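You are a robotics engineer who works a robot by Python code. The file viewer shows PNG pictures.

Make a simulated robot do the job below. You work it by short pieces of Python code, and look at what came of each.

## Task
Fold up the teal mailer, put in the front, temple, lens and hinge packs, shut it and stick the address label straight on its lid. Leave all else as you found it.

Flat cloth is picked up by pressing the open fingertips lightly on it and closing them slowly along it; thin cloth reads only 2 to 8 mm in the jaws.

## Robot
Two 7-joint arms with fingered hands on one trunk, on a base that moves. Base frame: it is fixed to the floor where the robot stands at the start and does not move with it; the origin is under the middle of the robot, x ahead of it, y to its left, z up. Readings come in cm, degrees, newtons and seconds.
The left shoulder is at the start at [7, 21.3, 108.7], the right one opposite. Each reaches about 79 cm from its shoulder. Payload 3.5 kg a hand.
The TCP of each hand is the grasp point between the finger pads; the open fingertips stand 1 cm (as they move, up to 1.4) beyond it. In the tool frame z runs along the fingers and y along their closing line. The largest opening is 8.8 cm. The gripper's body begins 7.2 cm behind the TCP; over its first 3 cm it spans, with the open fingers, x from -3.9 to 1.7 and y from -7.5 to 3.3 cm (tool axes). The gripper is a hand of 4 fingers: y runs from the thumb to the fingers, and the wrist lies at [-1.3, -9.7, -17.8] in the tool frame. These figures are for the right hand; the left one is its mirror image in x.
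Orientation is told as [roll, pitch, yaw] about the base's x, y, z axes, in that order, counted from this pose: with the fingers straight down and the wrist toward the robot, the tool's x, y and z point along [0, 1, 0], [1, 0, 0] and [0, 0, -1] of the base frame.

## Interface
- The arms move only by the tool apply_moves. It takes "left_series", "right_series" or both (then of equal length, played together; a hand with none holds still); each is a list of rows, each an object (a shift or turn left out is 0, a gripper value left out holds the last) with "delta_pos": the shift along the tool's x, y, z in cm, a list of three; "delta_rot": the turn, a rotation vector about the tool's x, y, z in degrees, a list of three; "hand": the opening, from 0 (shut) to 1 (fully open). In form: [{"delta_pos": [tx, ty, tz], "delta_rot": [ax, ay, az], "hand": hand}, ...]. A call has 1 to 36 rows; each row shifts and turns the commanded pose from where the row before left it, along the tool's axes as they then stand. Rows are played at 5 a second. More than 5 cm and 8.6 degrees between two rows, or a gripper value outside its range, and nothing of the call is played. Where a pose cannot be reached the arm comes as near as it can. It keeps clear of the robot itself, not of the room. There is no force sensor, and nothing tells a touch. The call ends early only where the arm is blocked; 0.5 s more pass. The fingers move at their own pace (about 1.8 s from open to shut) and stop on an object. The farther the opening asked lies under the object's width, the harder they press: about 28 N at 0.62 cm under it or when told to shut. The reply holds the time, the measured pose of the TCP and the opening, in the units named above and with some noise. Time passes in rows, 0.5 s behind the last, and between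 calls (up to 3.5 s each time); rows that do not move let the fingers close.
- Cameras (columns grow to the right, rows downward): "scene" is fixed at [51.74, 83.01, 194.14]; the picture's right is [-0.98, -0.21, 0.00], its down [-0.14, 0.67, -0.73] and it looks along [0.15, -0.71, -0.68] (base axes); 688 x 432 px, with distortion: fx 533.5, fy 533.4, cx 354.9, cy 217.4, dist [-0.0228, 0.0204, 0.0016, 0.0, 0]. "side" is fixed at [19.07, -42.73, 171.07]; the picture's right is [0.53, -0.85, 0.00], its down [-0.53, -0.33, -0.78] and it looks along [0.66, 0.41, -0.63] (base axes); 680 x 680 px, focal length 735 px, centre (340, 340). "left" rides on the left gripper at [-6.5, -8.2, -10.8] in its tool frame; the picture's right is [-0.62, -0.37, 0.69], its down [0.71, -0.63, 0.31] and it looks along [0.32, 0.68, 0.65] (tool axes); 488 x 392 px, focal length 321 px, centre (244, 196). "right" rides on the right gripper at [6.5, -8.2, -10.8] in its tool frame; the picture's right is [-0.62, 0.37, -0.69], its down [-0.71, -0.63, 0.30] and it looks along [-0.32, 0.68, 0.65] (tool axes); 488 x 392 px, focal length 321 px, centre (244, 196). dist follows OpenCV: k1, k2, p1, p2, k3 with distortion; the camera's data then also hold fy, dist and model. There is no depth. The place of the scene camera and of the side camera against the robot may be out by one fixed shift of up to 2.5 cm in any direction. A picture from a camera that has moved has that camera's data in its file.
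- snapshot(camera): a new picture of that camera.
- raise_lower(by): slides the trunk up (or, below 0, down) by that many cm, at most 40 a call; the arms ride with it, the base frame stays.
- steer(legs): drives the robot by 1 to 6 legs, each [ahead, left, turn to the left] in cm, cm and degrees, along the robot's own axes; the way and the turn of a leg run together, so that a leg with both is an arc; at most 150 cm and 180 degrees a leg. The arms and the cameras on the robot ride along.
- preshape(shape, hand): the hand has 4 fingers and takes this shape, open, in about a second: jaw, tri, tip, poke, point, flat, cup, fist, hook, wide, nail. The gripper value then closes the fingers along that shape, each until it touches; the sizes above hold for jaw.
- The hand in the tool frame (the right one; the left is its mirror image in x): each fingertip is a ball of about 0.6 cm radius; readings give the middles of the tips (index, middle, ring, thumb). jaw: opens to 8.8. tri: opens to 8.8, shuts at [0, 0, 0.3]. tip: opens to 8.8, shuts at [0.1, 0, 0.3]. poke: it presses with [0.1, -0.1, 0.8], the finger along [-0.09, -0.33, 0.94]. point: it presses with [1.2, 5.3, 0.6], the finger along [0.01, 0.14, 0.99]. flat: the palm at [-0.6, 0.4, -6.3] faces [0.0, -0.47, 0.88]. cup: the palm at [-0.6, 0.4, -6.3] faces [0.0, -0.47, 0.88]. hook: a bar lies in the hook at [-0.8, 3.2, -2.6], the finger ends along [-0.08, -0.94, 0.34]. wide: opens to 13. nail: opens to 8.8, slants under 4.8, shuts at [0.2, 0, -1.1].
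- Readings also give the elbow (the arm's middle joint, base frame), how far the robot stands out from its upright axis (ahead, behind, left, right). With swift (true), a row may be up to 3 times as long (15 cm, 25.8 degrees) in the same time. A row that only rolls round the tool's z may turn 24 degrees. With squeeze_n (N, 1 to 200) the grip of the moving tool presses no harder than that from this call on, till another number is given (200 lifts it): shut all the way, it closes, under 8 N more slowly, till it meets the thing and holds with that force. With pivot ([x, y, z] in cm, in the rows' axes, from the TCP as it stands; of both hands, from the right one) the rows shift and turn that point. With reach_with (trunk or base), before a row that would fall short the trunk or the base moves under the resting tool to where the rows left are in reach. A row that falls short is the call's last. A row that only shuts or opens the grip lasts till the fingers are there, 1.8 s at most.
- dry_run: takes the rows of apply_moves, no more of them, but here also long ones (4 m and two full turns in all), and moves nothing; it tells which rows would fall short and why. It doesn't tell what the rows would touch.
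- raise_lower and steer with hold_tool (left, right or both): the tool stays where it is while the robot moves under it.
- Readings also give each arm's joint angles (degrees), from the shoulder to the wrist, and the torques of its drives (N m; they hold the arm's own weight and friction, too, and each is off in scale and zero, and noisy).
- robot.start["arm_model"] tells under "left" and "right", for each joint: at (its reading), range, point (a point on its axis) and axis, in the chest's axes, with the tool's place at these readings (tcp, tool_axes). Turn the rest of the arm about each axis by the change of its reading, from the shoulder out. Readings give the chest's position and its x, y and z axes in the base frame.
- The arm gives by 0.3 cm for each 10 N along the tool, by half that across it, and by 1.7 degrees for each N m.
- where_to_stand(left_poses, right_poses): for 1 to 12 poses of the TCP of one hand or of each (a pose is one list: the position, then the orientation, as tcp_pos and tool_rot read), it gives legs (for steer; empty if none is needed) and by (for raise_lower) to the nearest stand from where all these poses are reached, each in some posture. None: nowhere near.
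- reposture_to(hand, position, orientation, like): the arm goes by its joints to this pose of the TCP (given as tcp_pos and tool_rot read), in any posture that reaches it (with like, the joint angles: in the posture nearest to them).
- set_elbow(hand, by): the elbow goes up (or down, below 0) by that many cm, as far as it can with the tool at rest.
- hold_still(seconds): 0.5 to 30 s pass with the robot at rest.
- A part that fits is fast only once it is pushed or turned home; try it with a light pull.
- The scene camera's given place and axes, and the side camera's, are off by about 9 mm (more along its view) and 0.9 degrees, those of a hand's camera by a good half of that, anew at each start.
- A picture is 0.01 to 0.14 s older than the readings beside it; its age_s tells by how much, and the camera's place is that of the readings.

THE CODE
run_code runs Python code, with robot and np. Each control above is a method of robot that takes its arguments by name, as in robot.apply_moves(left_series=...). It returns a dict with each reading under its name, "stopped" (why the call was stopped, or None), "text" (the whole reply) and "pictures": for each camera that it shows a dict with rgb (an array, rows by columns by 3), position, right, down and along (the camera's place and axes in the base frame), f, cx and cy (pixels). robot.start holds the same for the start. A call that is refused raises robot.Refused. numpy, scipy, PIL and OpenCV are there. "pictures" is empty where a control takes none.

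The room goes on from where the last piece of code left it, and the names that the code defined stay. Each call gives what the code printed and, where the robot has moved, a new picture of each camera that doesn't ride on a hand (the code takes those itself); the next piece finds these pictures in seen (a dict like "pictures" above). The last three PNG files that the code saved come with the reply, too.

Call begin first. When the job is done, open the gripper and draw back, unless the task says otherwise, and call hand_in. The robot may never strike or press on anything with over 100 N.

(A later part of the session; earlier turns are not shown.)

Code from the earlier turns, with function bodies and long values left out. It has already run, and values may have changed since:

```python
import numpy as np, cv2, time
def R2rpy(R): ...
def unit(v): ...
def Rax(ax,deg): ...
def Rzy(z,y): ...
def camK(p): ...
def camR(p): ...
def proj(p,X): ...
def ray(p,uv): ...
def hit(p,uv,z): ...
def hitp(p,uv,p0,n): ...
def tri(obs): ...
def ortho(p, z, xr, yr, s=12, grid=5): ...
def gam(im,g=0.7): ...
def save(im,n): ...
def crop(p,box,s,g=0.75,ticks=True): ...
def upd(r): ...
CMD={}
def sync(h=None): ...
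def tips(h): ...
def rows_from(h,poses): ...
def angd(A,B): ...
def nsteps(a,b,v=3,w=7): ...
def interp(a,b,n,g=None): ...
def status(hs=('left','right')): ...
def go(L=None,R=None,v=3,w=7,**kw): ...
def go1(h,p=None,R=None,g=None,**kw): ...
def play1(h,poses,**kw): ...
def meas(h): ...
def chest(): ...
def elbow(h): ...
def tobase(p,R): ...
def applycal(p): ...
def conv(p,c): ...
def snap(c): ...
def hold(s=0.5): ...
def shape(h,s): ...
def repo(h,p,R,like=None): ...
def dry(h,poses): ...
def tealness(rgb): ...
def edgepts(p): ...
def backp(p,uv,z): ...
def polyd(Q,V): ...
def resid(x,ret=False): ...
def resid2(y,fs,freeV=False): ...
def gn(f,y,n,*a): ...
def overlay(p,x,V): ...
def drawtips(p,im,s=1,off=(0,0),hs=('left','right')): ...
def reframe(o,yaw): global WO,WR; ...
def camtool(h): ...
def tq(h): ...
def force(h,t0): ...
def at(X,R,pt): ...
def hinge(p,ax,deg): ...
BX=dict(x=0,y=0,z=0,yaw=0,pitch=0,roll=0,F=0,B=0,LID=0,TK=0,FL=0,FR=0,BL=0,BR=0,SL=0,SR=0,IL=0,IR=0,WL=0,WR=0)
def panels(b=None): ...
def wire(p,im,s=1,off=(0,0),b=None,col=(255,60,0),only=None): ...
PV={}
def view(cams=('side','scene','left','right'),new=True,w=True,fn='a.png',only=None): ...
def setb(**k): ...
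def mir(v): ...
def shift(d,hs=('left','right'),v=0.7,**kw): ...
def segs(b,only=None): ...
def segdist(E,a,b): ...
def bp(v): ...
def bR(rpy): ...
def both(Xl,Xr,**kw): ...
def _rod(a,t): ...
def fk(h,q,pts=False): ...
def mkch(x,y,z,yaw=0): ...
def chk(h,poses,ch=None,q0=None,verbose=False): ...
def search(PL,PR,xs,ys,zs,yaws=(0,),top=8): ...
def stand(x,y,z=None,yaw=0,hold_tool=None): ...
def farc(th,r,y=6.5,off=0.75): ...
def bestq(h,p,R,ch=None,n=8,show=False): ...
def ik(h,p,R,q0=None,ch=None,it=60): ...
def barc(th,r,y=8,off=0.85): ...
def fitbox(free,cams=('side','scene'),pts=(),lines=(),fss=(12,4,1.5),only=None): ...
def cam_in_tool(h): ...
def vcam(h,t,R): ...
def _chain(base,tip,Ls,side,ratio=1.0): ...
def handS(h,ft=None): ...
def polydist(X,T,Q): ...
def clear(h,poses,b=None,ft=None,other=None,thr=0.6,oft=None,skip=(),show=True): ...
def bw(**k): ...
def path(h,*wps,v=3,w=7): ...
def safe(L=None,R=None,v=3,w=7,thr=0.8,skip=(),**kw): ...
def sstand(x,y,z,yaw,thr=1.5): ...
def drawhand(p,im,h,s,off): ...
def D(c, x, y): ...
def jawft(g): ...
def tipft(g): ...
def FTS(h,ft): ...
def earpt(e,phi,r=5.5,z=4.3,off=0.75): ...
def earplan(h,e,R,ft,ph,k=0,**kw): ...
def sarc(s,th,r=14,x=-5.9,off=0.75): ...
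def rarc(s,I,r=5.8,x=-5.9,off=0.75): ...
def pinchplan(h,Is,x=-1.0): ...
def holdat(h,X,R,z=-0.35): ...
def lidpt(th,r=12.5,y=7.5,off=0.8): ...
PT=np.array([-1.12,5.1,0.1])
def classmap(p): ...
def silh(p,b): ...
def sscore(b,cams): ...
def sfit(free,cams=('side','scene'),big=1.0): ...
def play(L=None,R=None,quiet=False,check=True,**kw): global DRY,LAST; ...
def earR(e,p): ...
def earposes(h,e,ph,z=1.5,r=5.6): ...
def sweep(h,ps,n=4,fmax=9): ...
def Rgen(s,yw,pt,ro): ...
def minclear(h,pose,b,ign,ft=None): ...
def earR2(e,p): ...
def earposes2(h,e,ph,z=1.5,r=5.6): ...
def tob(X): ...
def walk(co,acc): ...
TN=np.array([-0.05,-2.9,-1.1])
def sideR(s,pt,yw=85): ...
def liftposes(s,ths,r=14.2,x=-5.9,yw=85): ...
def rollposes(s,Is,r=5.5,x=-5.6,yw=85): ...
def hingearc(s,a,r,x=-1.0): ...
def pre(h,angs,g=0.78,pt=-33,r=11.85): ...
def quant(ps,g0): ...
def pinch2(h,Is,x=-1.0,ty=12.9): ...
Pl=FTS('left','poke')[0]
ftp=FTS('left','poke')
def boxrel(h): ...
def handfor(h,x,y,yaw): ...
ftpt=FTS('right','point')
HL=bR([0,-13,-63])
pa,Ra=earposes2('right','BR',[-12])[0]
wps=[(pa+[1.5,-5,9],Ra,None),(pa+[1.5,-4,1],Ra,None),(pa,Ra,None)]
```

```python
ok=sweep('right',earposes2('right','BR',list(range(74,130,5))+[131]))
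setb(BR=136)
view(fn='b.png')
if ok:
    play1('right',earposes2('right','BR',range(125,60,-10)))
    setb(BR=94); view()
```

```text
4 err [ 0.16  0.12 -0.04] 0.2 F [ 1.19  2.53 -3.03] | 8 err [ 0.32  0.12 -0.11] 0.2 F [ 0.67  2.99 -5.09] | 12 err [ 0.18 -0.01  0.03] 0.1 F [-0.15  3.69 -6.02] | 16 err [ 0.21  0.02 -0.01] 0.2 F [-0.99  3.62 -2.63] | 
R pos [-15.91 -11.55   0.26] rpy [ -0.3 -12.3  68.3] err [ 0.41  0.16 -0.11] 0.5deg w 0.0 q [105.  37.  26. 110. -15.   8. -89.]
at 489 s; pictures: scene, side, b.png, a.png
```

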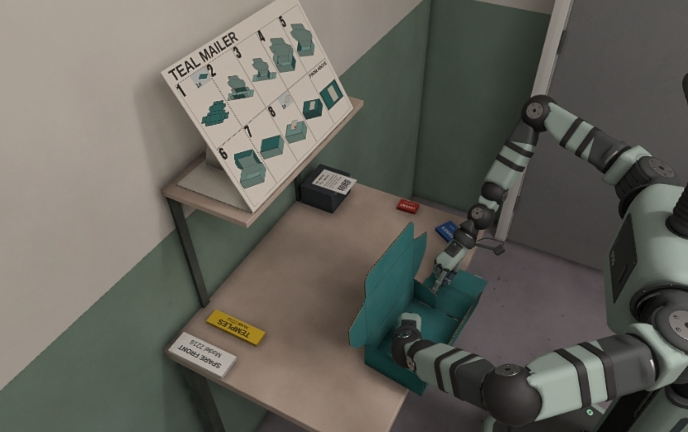

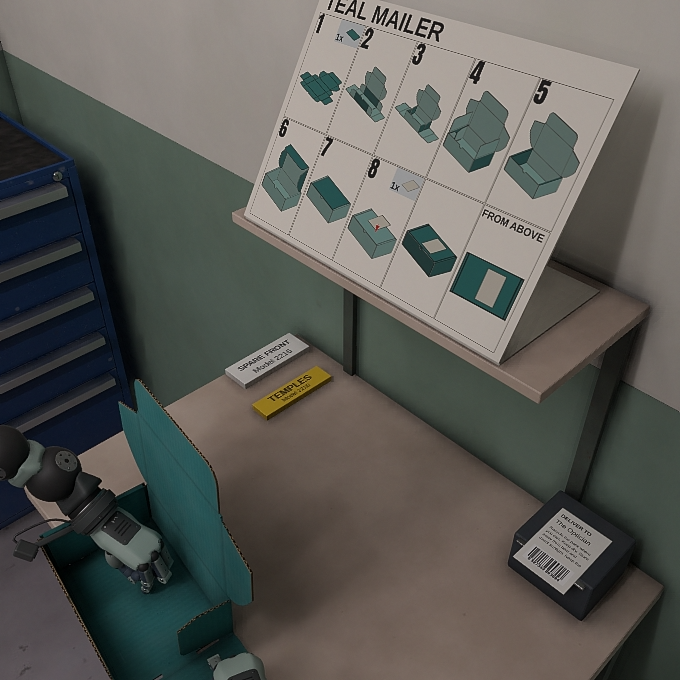

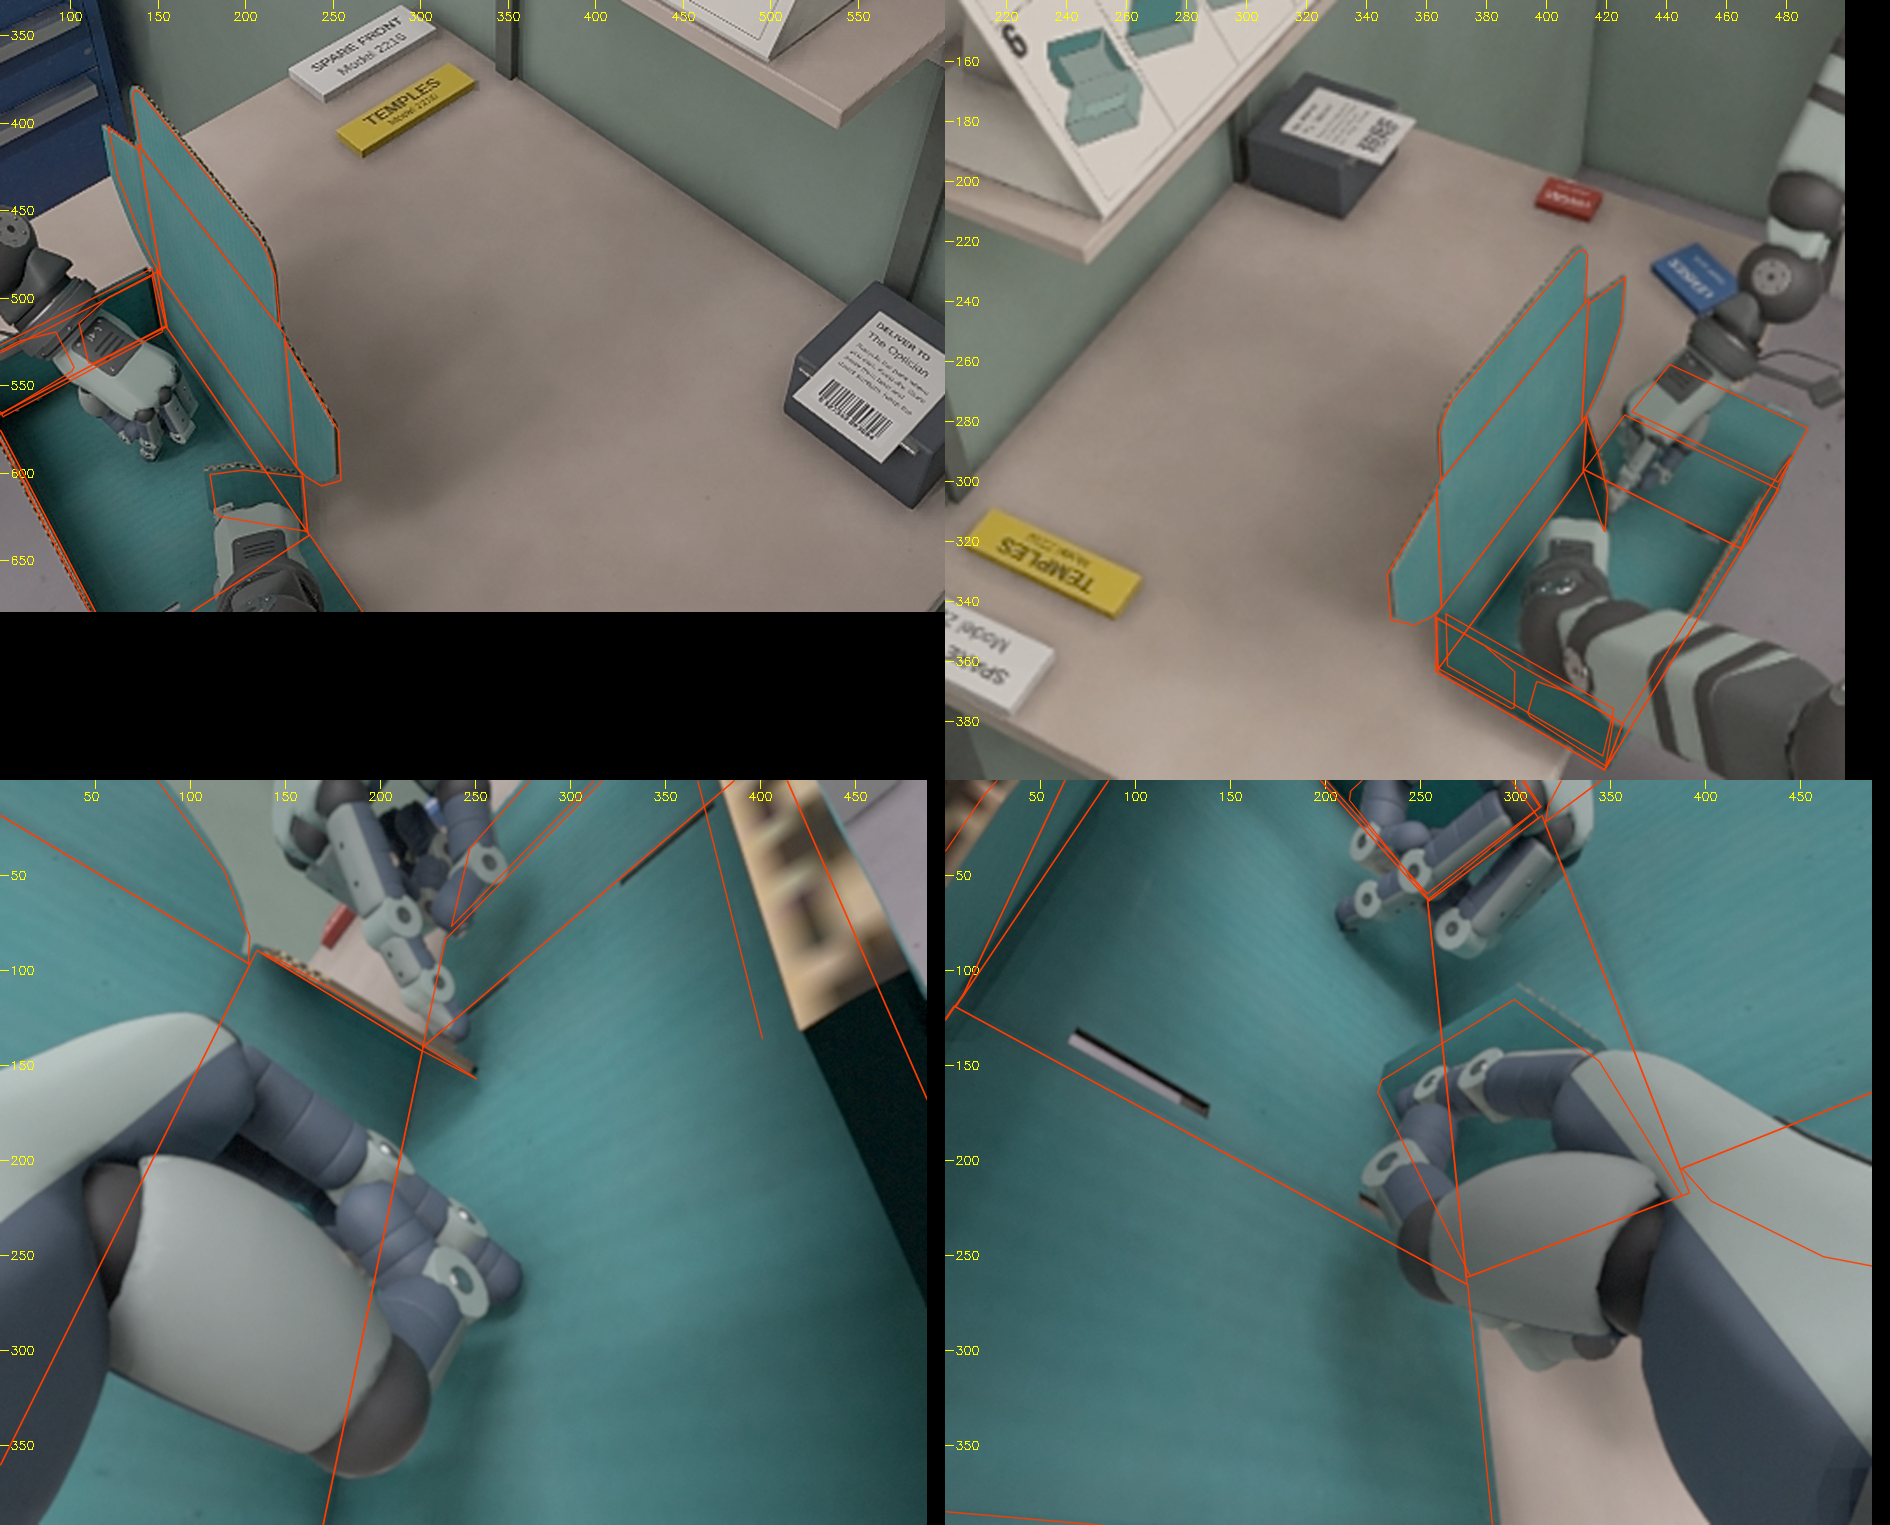

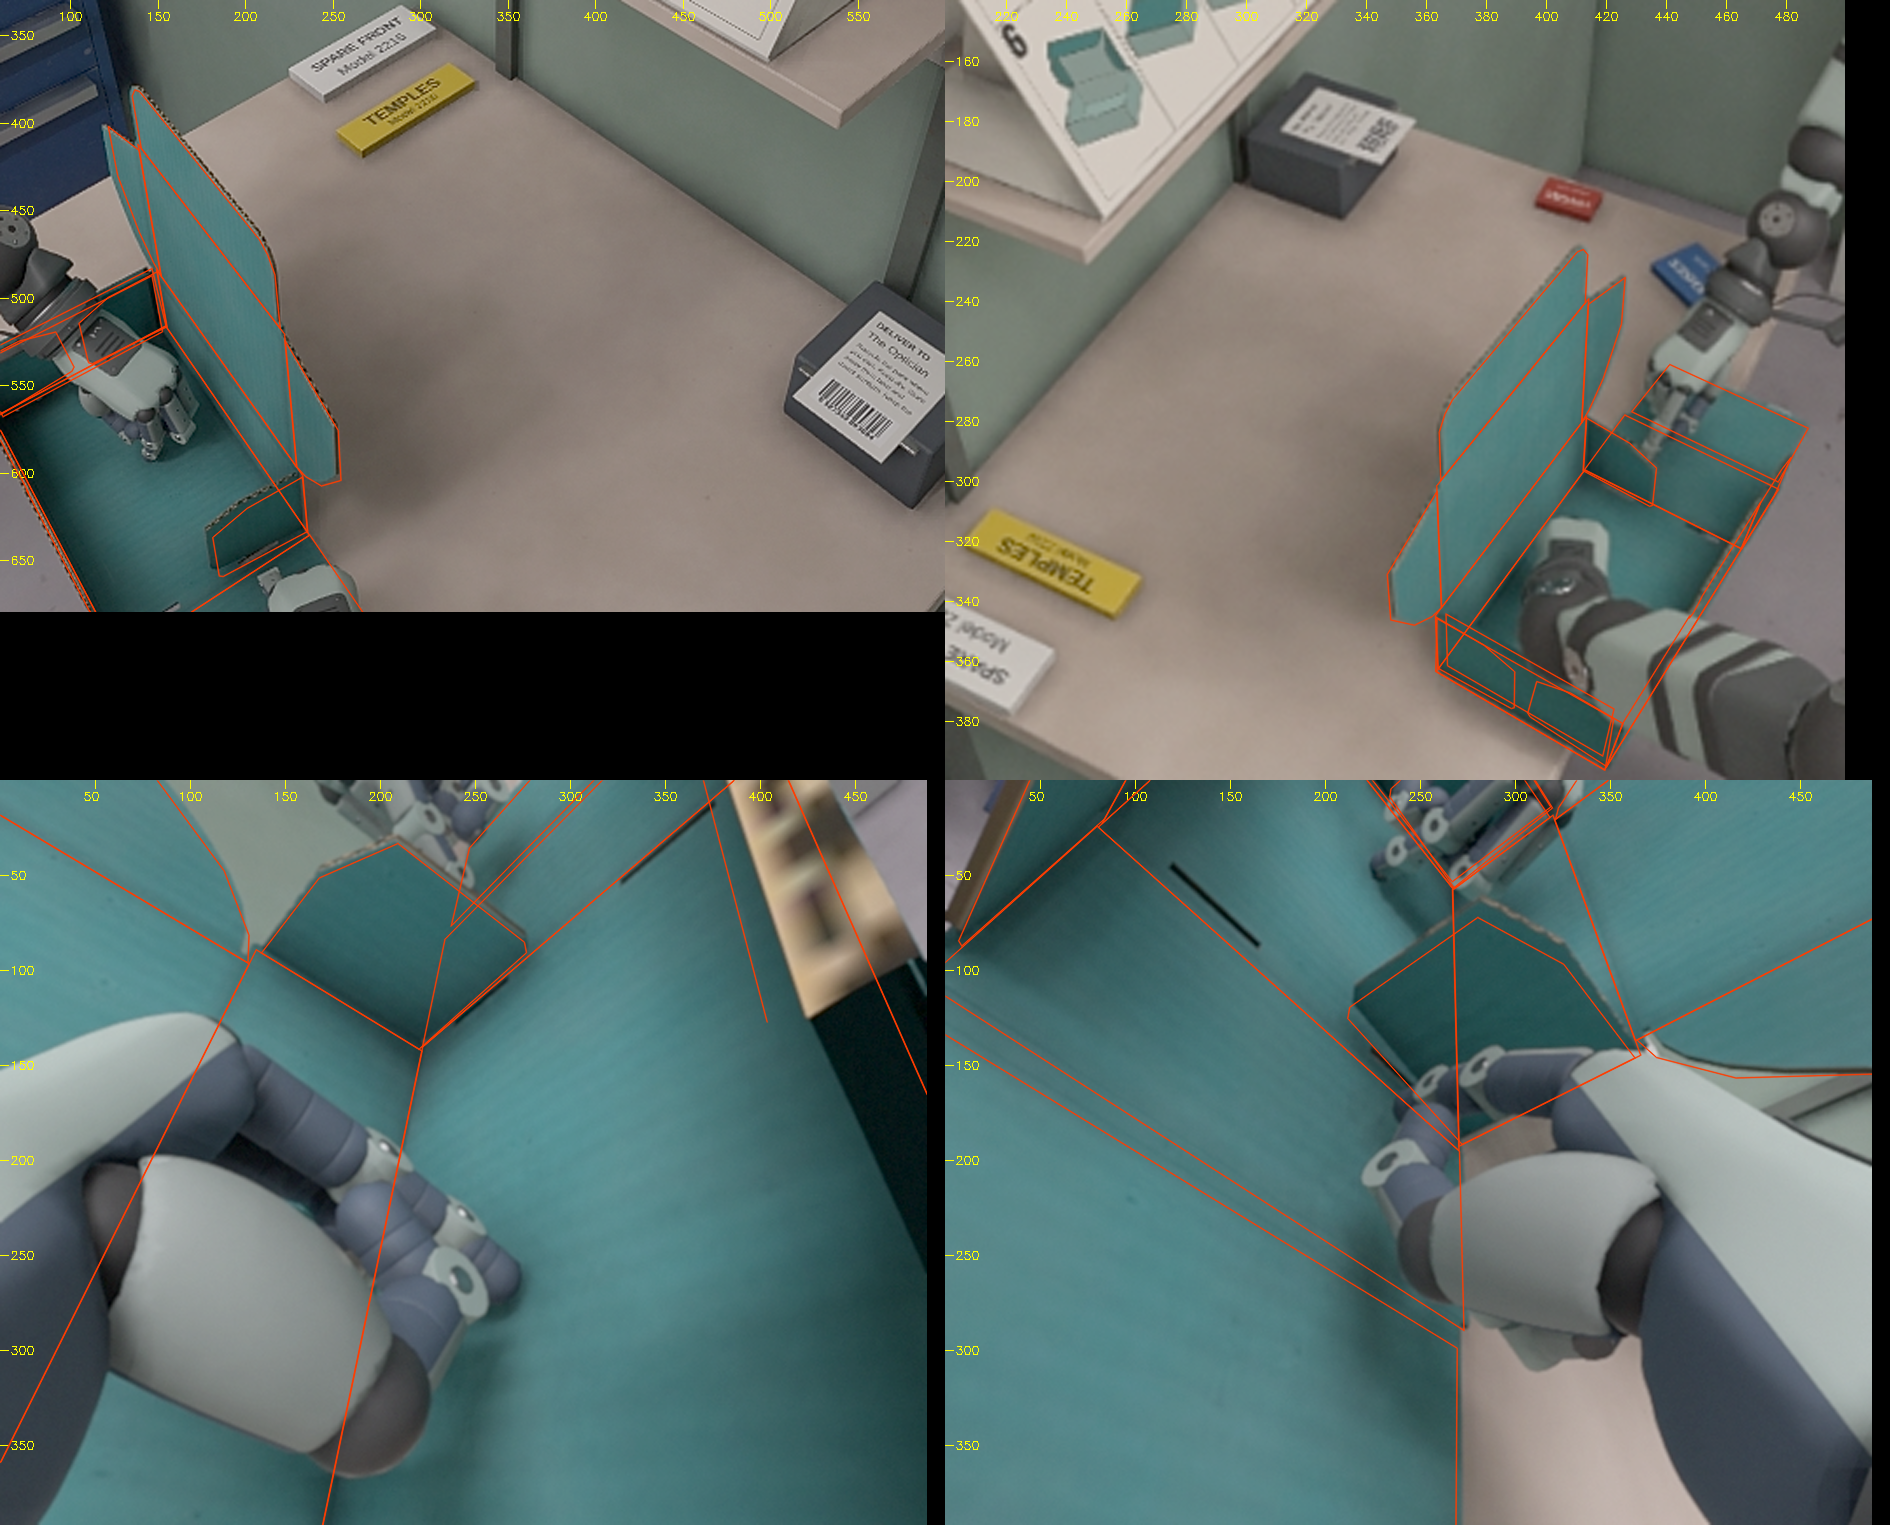

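```python
setb(BR=97)
sfit(['x','y','yaw','B'],big=0.25)
Rm=Rgen(-1,72,-12,-12); PTr=PT*[-1,1,1]
pa,Ra=earposes2('right','FR',[-12])[0]
wps=[(at(bp([-2,-20.3,1.8]),Rm,PTr),Rm,None),(at(bp([-8.8,-20.3,1.5]),Rm,PTr),Rm,None),(at(bp([-9.2,-18.5,1.5]),Rm,PTr),Rm,None),(pa,Ra,None)]
print(chk('right',path('right',*wps)))
safe(R=wps,thr=0.5,v=2)
ok=sweep('right',earposes2('right','FR',range(-6,72,5)))
setb(FR=70)
view()
```

```text
{'x': -16.65, 'y': 8.28, 'yaw': -5.78, 'B': 87.6}
6.658969063459125
R pos [-28.28 -12.61   0.12] rpy [-12.2 -15.3  68.9] err [ 0.16  0.07 -0.17] 0.4deg w 0.0 q [  91.   46.   23.  137.  -39.   38. -133.]
4 err [ 0.15  0.16 -0.2 ] 0.5 F [-4.65 -8.02  8.02] | 8 err [ 0.21  0.25 -0.21] 0.2 F [-5.11 -2.76  2.56] | 12 err [ 0.27  0.15 -0.01] 0.3 F [-6.08 -5.26  4.22] | 16 err [ 0.27  0.27 -0.08] 0.3 F [-6.39 -5.39  2.51] |
at 497 s; pictures: scene, side, a.png
```

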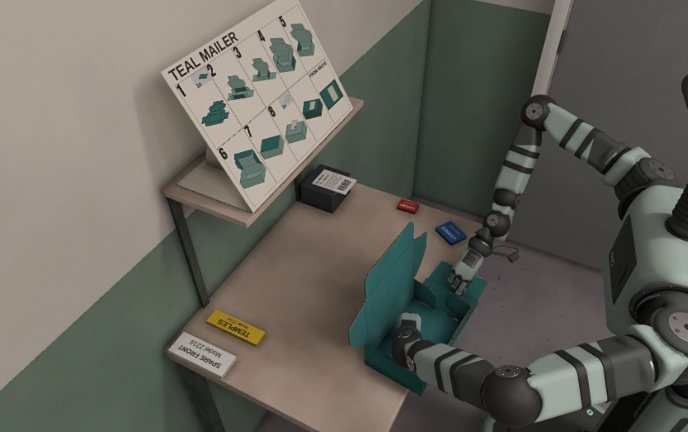

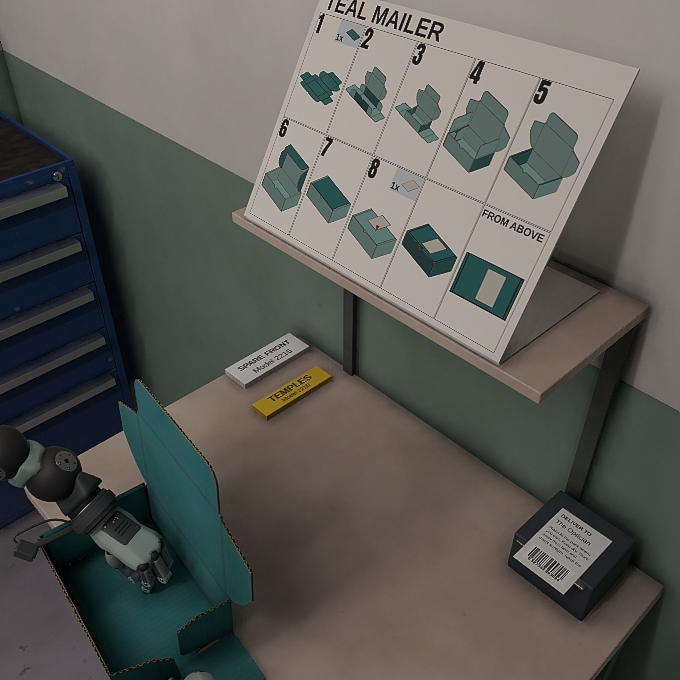

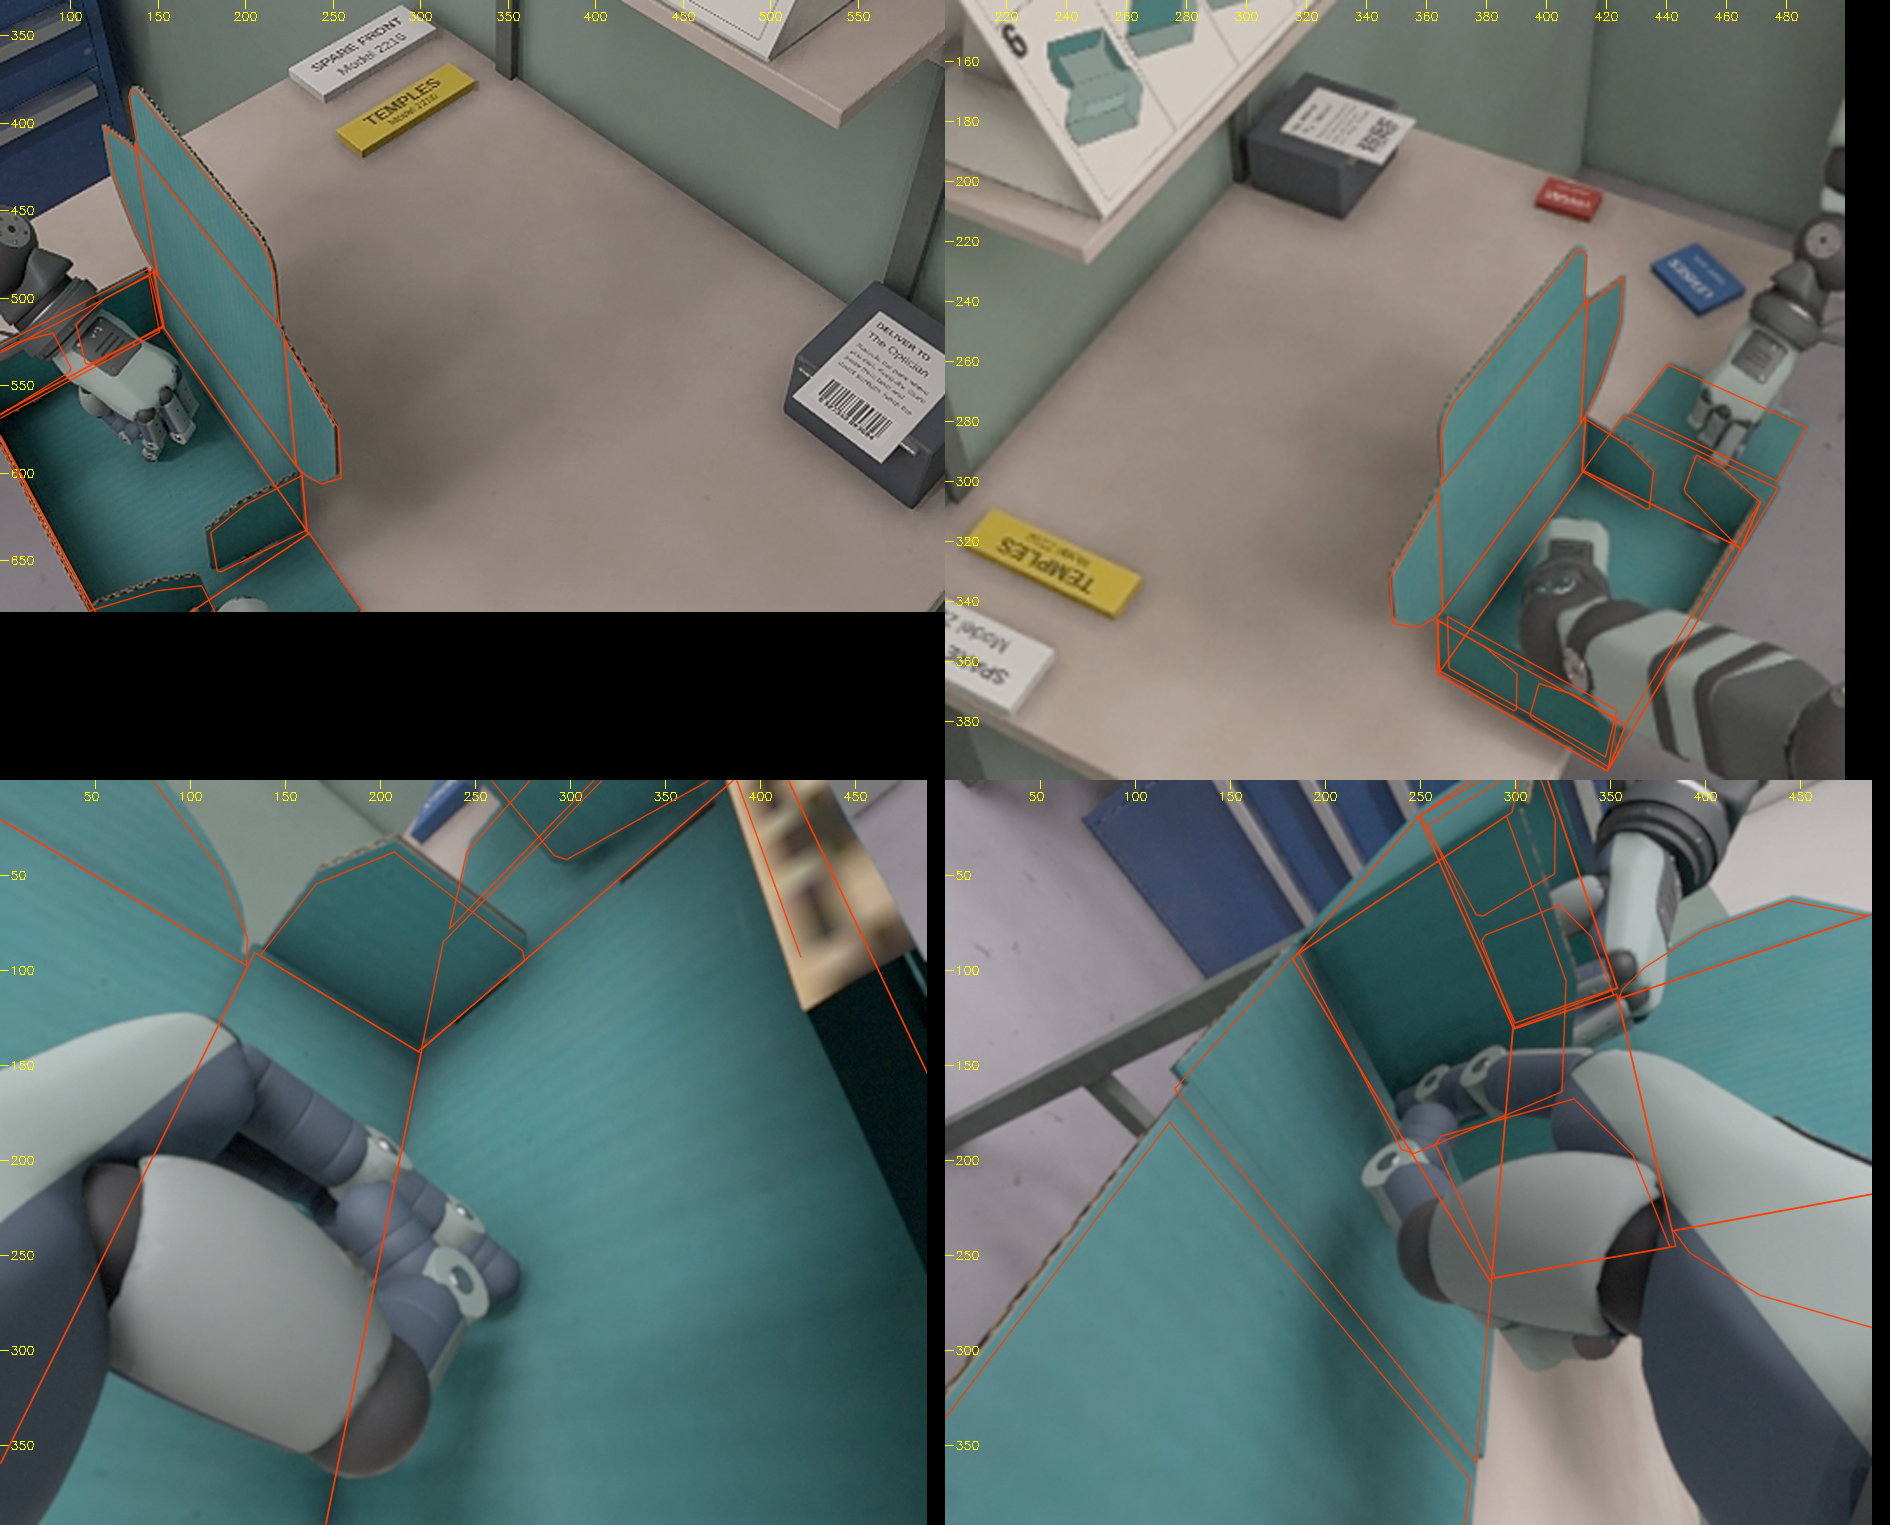

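```python
ok=sweep('right',earposes2('right','FR',list(range(74,133,5))+[134]))
if ok:
    play1('right',earposes2('right','FR',range(128,65,-10)))
    setb(FR=95)
    pc,Rc=CMD['right']; TNr=TN*[-1,1,1]
    Rn=sideR(-1,-20)
    safe(R=[(pc+[0,-6,3],Rc,None),(at(bp([-5.9,-31,6]),Rn,TNr),Rn,None)],thr=0.5)
    shape('right','nail'); go1('right',g=0.5)
    print((tips('right')-meas('right')[0])@meas('right')[1])
view()
```

```text
4 err [ 0.15  0.11 -0.1 ] 0.2 F [-0.94 -0.07 -1.81] | 8 err [ 0.17  0.22 -0.14] 0.2 F [-0.2   0.27 -1.96] | 12 err [ 0.12  0.01 -0.18] 0.2 F [-1.24 -1.13 -0.19] | 16 err [ 0.08  0.13 -0.17] 0.2 F [-1.16 -1.28 -0.2 ] | 
R pos [-20.06 -10.99   0.53] rpy [-12.5 -12.6  82.3] err [ 0.16 -0.06 -0.01] 0.3deg w 8.05 q [ 106.   37.   23.  119.  -19.   15. -110.]
R pos [-24.93 -18.94   5.83] rpy [ -0.3 -19.9  79.3] err [ 0.09 -0.01  0.04] 0.3deg w 8.05 q [ 126.   58.    5.  128.  -18.   -8. -112.]
R pos [-24.87 -18.95   5.81] rpy [ -0.2 -19.9  79.5] err [ 0.14 -0.02  0.02] 0.3deg w 4.38 q [ 126.   58.    5.  128.  -18.   -8. -112.]
[[ 0.    2.77 -1.13]
 [-0.81 -0.26 -3.98]
 [-2.13 -0.58 -4.58]
 [-0.01 -2.74 -1.23]]
at 508 s; pictures: scene, side, a.png
```

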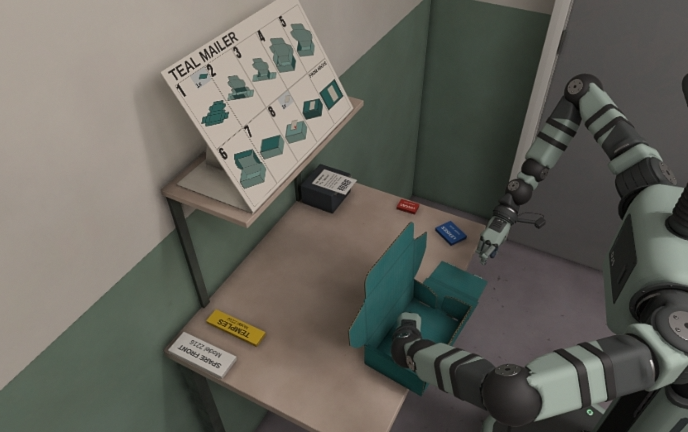

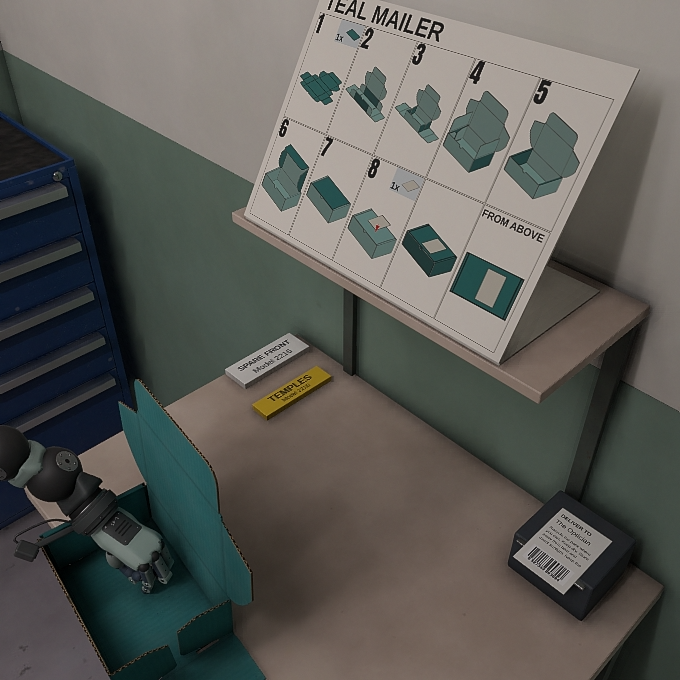

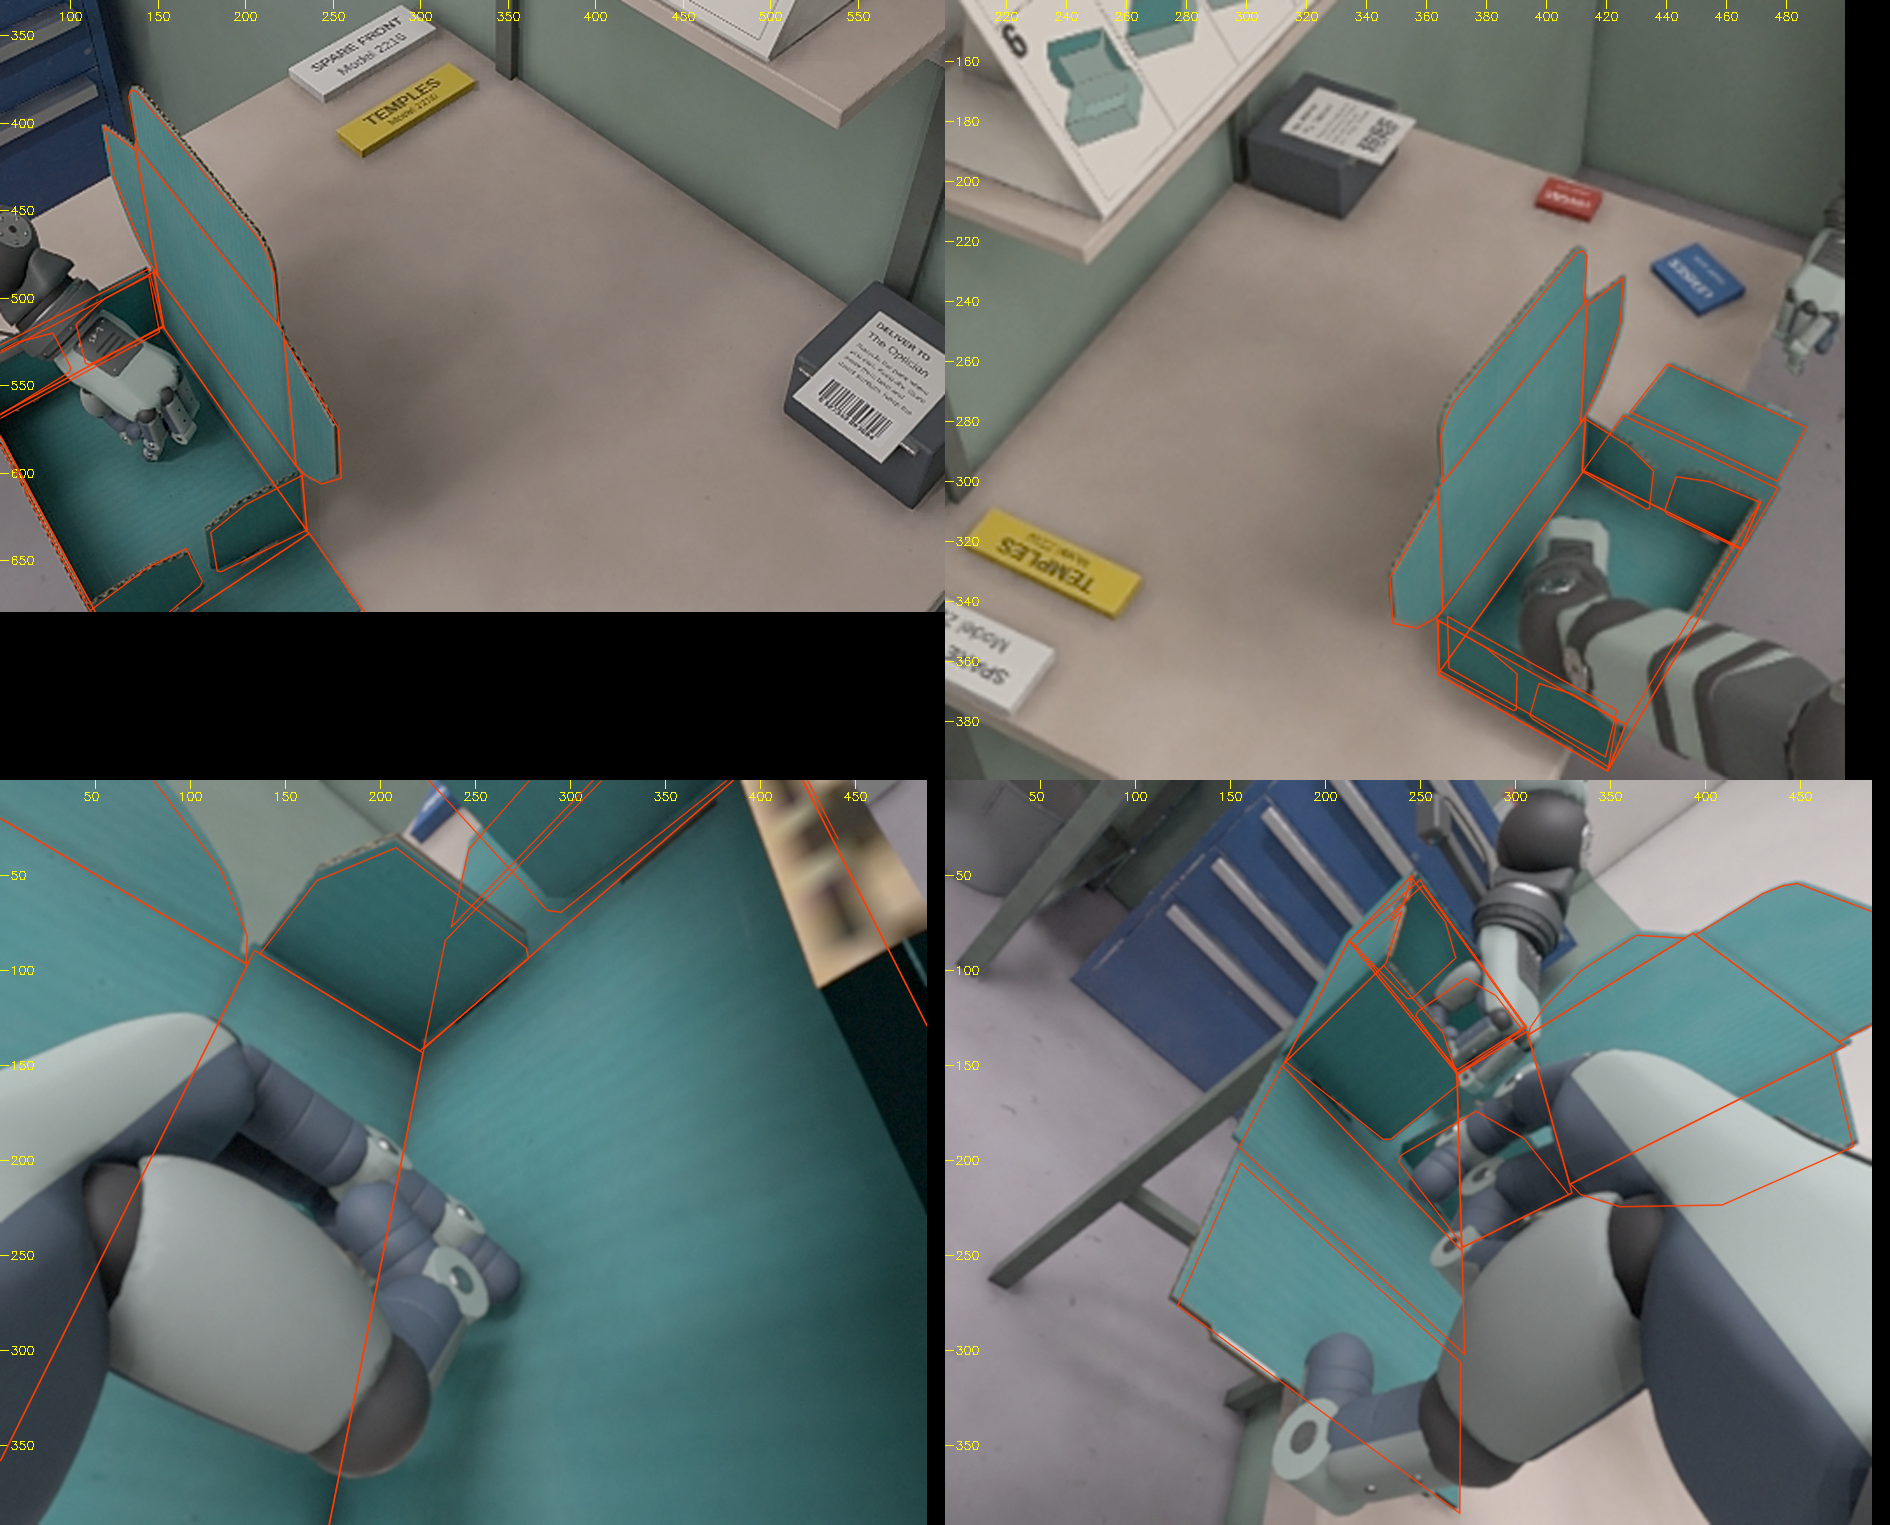

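```python
ign=lambda k:k[0] in('base','table') or k[0].startswith('hand')
for X in([0.3,2.5],[0.3,3.5],[0.3,4]):
  for yw,pt in((63,-13),(63,-10),(75,-11),(82,-12)):
    Rh=bR([0,pt,-yw]); ps=(at(bp([X[0],X[1],0.55]),Rh,Pl),Rh)
    o1=rollposes(-1,[122],r=5.2,x=-5.2)[0]
    r1=clear('right',[o1],dict(BX,SR=90,IR=122),ft=FTS('right','nail5'),other=ps,oft=ftp,thr=3,show=False)
    print(X,yw,pt,round(chk('left',[ps])),minclear('left',ps,dict(BX,SR=90,IR=95),ign,ft=ftp),min([v[0] for k,v in r1.items() if k[0].startswith('hand')]+[3]))
```

```text
[0.3, 2.5] 63 -13 59 (1.1, ('IL', 'flange')) 1.2
[0.3, 2.5] 63 -10 58 (1.6, ('IL', 'flange')) 1.0
[0.3, 2.5] 75 -11 55 (1.3, ('F', 'cam')) 1.1
[0.3, 2.5] 82 -12 51 (1.0, ('SL', 'cam')) 1.1
[0.3, 3.5] 63 -13 60 (1.2, ('SL', 'flange')) 1.9
[0.3, 3.5] 63 -10 59 (1.6, ('IL', 'flange')) 1.8
[0.3, 3.5] 75 -11 55 (1.4, ('SL', 'cam')) 1.7
[0.3, 3.5] 82 -12 52 (1.4, ('SL', 'flange')) 1.7
[0.3, 4] 63 -13 61 (1.2, ('SL', 'flange')) 2.2
[0.3, 4] 63 -10 60 (1.6, ('SL', 'flange')) 2.1
[0.3, 4] 75 -11 55 (1.6, ('SL', 'cam')) 2.0
[0.3, 4] 82 -12 52 (1.5, ('SL', 'flange')) 2.0
at 508 s; pictures: none, as the robot has not moved
```

```python
pl,_=CMD['left']
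go1('left',pl+[0,0,2.4],HL,v=1,quiet=True)
HL=bR([0,-12,-68])
go1('left',at(bp([0.3,3.5,1.9]),HL,Pl),HL,v=1.5,quiet=True)
holdat('left',[0.3,3.5],HL,z=-0.45)
TNr=np.array([0,-2.8,-1.18]); TN_l=TN.copy(); TN=np.array([0,-2.8,-1.18])
Rs=sideR(-1,-28)
safe(R=[(at(bp([-5.9,-29.0,2]),Rs,TNr),Rs,None),(at(bp([-5.9,-28.8,-1.25]),Rs,TNr),Rs,None)],thr=0.5,v=2)
go1('right',at(bp([-5.9,-26.05,-1.2]),Rs,TNr),Rs,v=0.7)
sweep('right',liftposes(-1,np.arange(0,31,3.75)))
setb(SR=28,IR=6); view()
```

```text
hold [-1.77 -0.42 18.92] [-15.86  12.06   0.48]
right IR-middle 0.5@4
Traceback (most recent call last):
  File "code109", line 8, in <module>
    safe(R=[(at(bp([-5.9,-29.0,2]),Rs,TNr),Rs,None),(at(bp([-5.9,-28.8,-1.25]),Rs,TNr),Rs,None)],thr=0.5,v=2)
    ~~~~^^^^^^^^^^^^^^^^^^^^^^^^^^^^^^^^^^^^^^^^^^^^^^^^^^^^^^^^^^^^^^^^^^^^^^^^^^^^^^^^^^^^^^^^^^^^^^^^^^^^^
RuntimeError: not clear, nothing moved
at 511 s; pictures: scene, side
```

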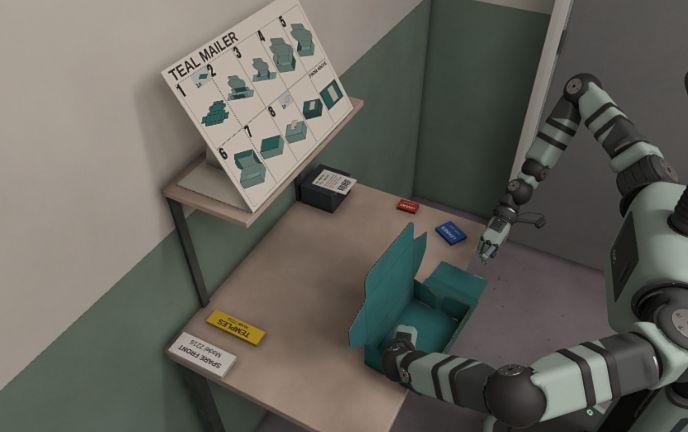

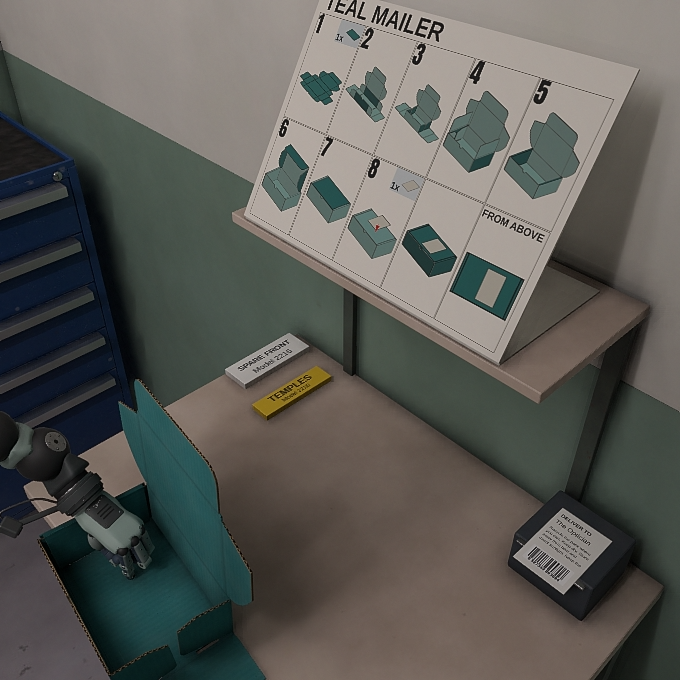

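```python
safe(R=[(at(bp([-5.9,-29.0,2]),Rs,TNr),Rs,None),(at(bp([-5.9,-28.8,-1.2]),Rs,TNr),Rs,None)],thr=0.35,v=2)
go1('right',at(bp([-5.9,-26.05,-1.15]),Rs,TNr),Rs,v=0.7)
sweep('right',liftposes(-1,np.arange(0,31,3.75)))
setb(SR=28,IR=6); view()
```

```text
R pos [-24.57 -16.75  -1.26] rpy [ -0.2 -27.7  79.5] err [ 0.28  0.06 -0.16] 0.4deg w 4.38 q [  94.   53.   18.  113.  -36.  -11. -118.]
R pos [-24.52 -14.05  -1.13] rpy [ -0.2 -27.7  79.5] err [ 0.05  0.02 -0.08] 0.4deg w 4.38 q [  92.   49.   21.  113.  -36.   -6. -116.]
4 err [ 0.14  0.03 -0.06] 0.4 F [-1.44 -4.    3.13] | 8 err [ 0.17 -0.04  0.17] 0.2 F [ -3.63 -10.95   7.16] | 12 err [-0.03  0.18  0.01] 0.2 F [ -2.88 -12.92   7.4 ] |
at 518 s; pictures: scene, side, a.png
```

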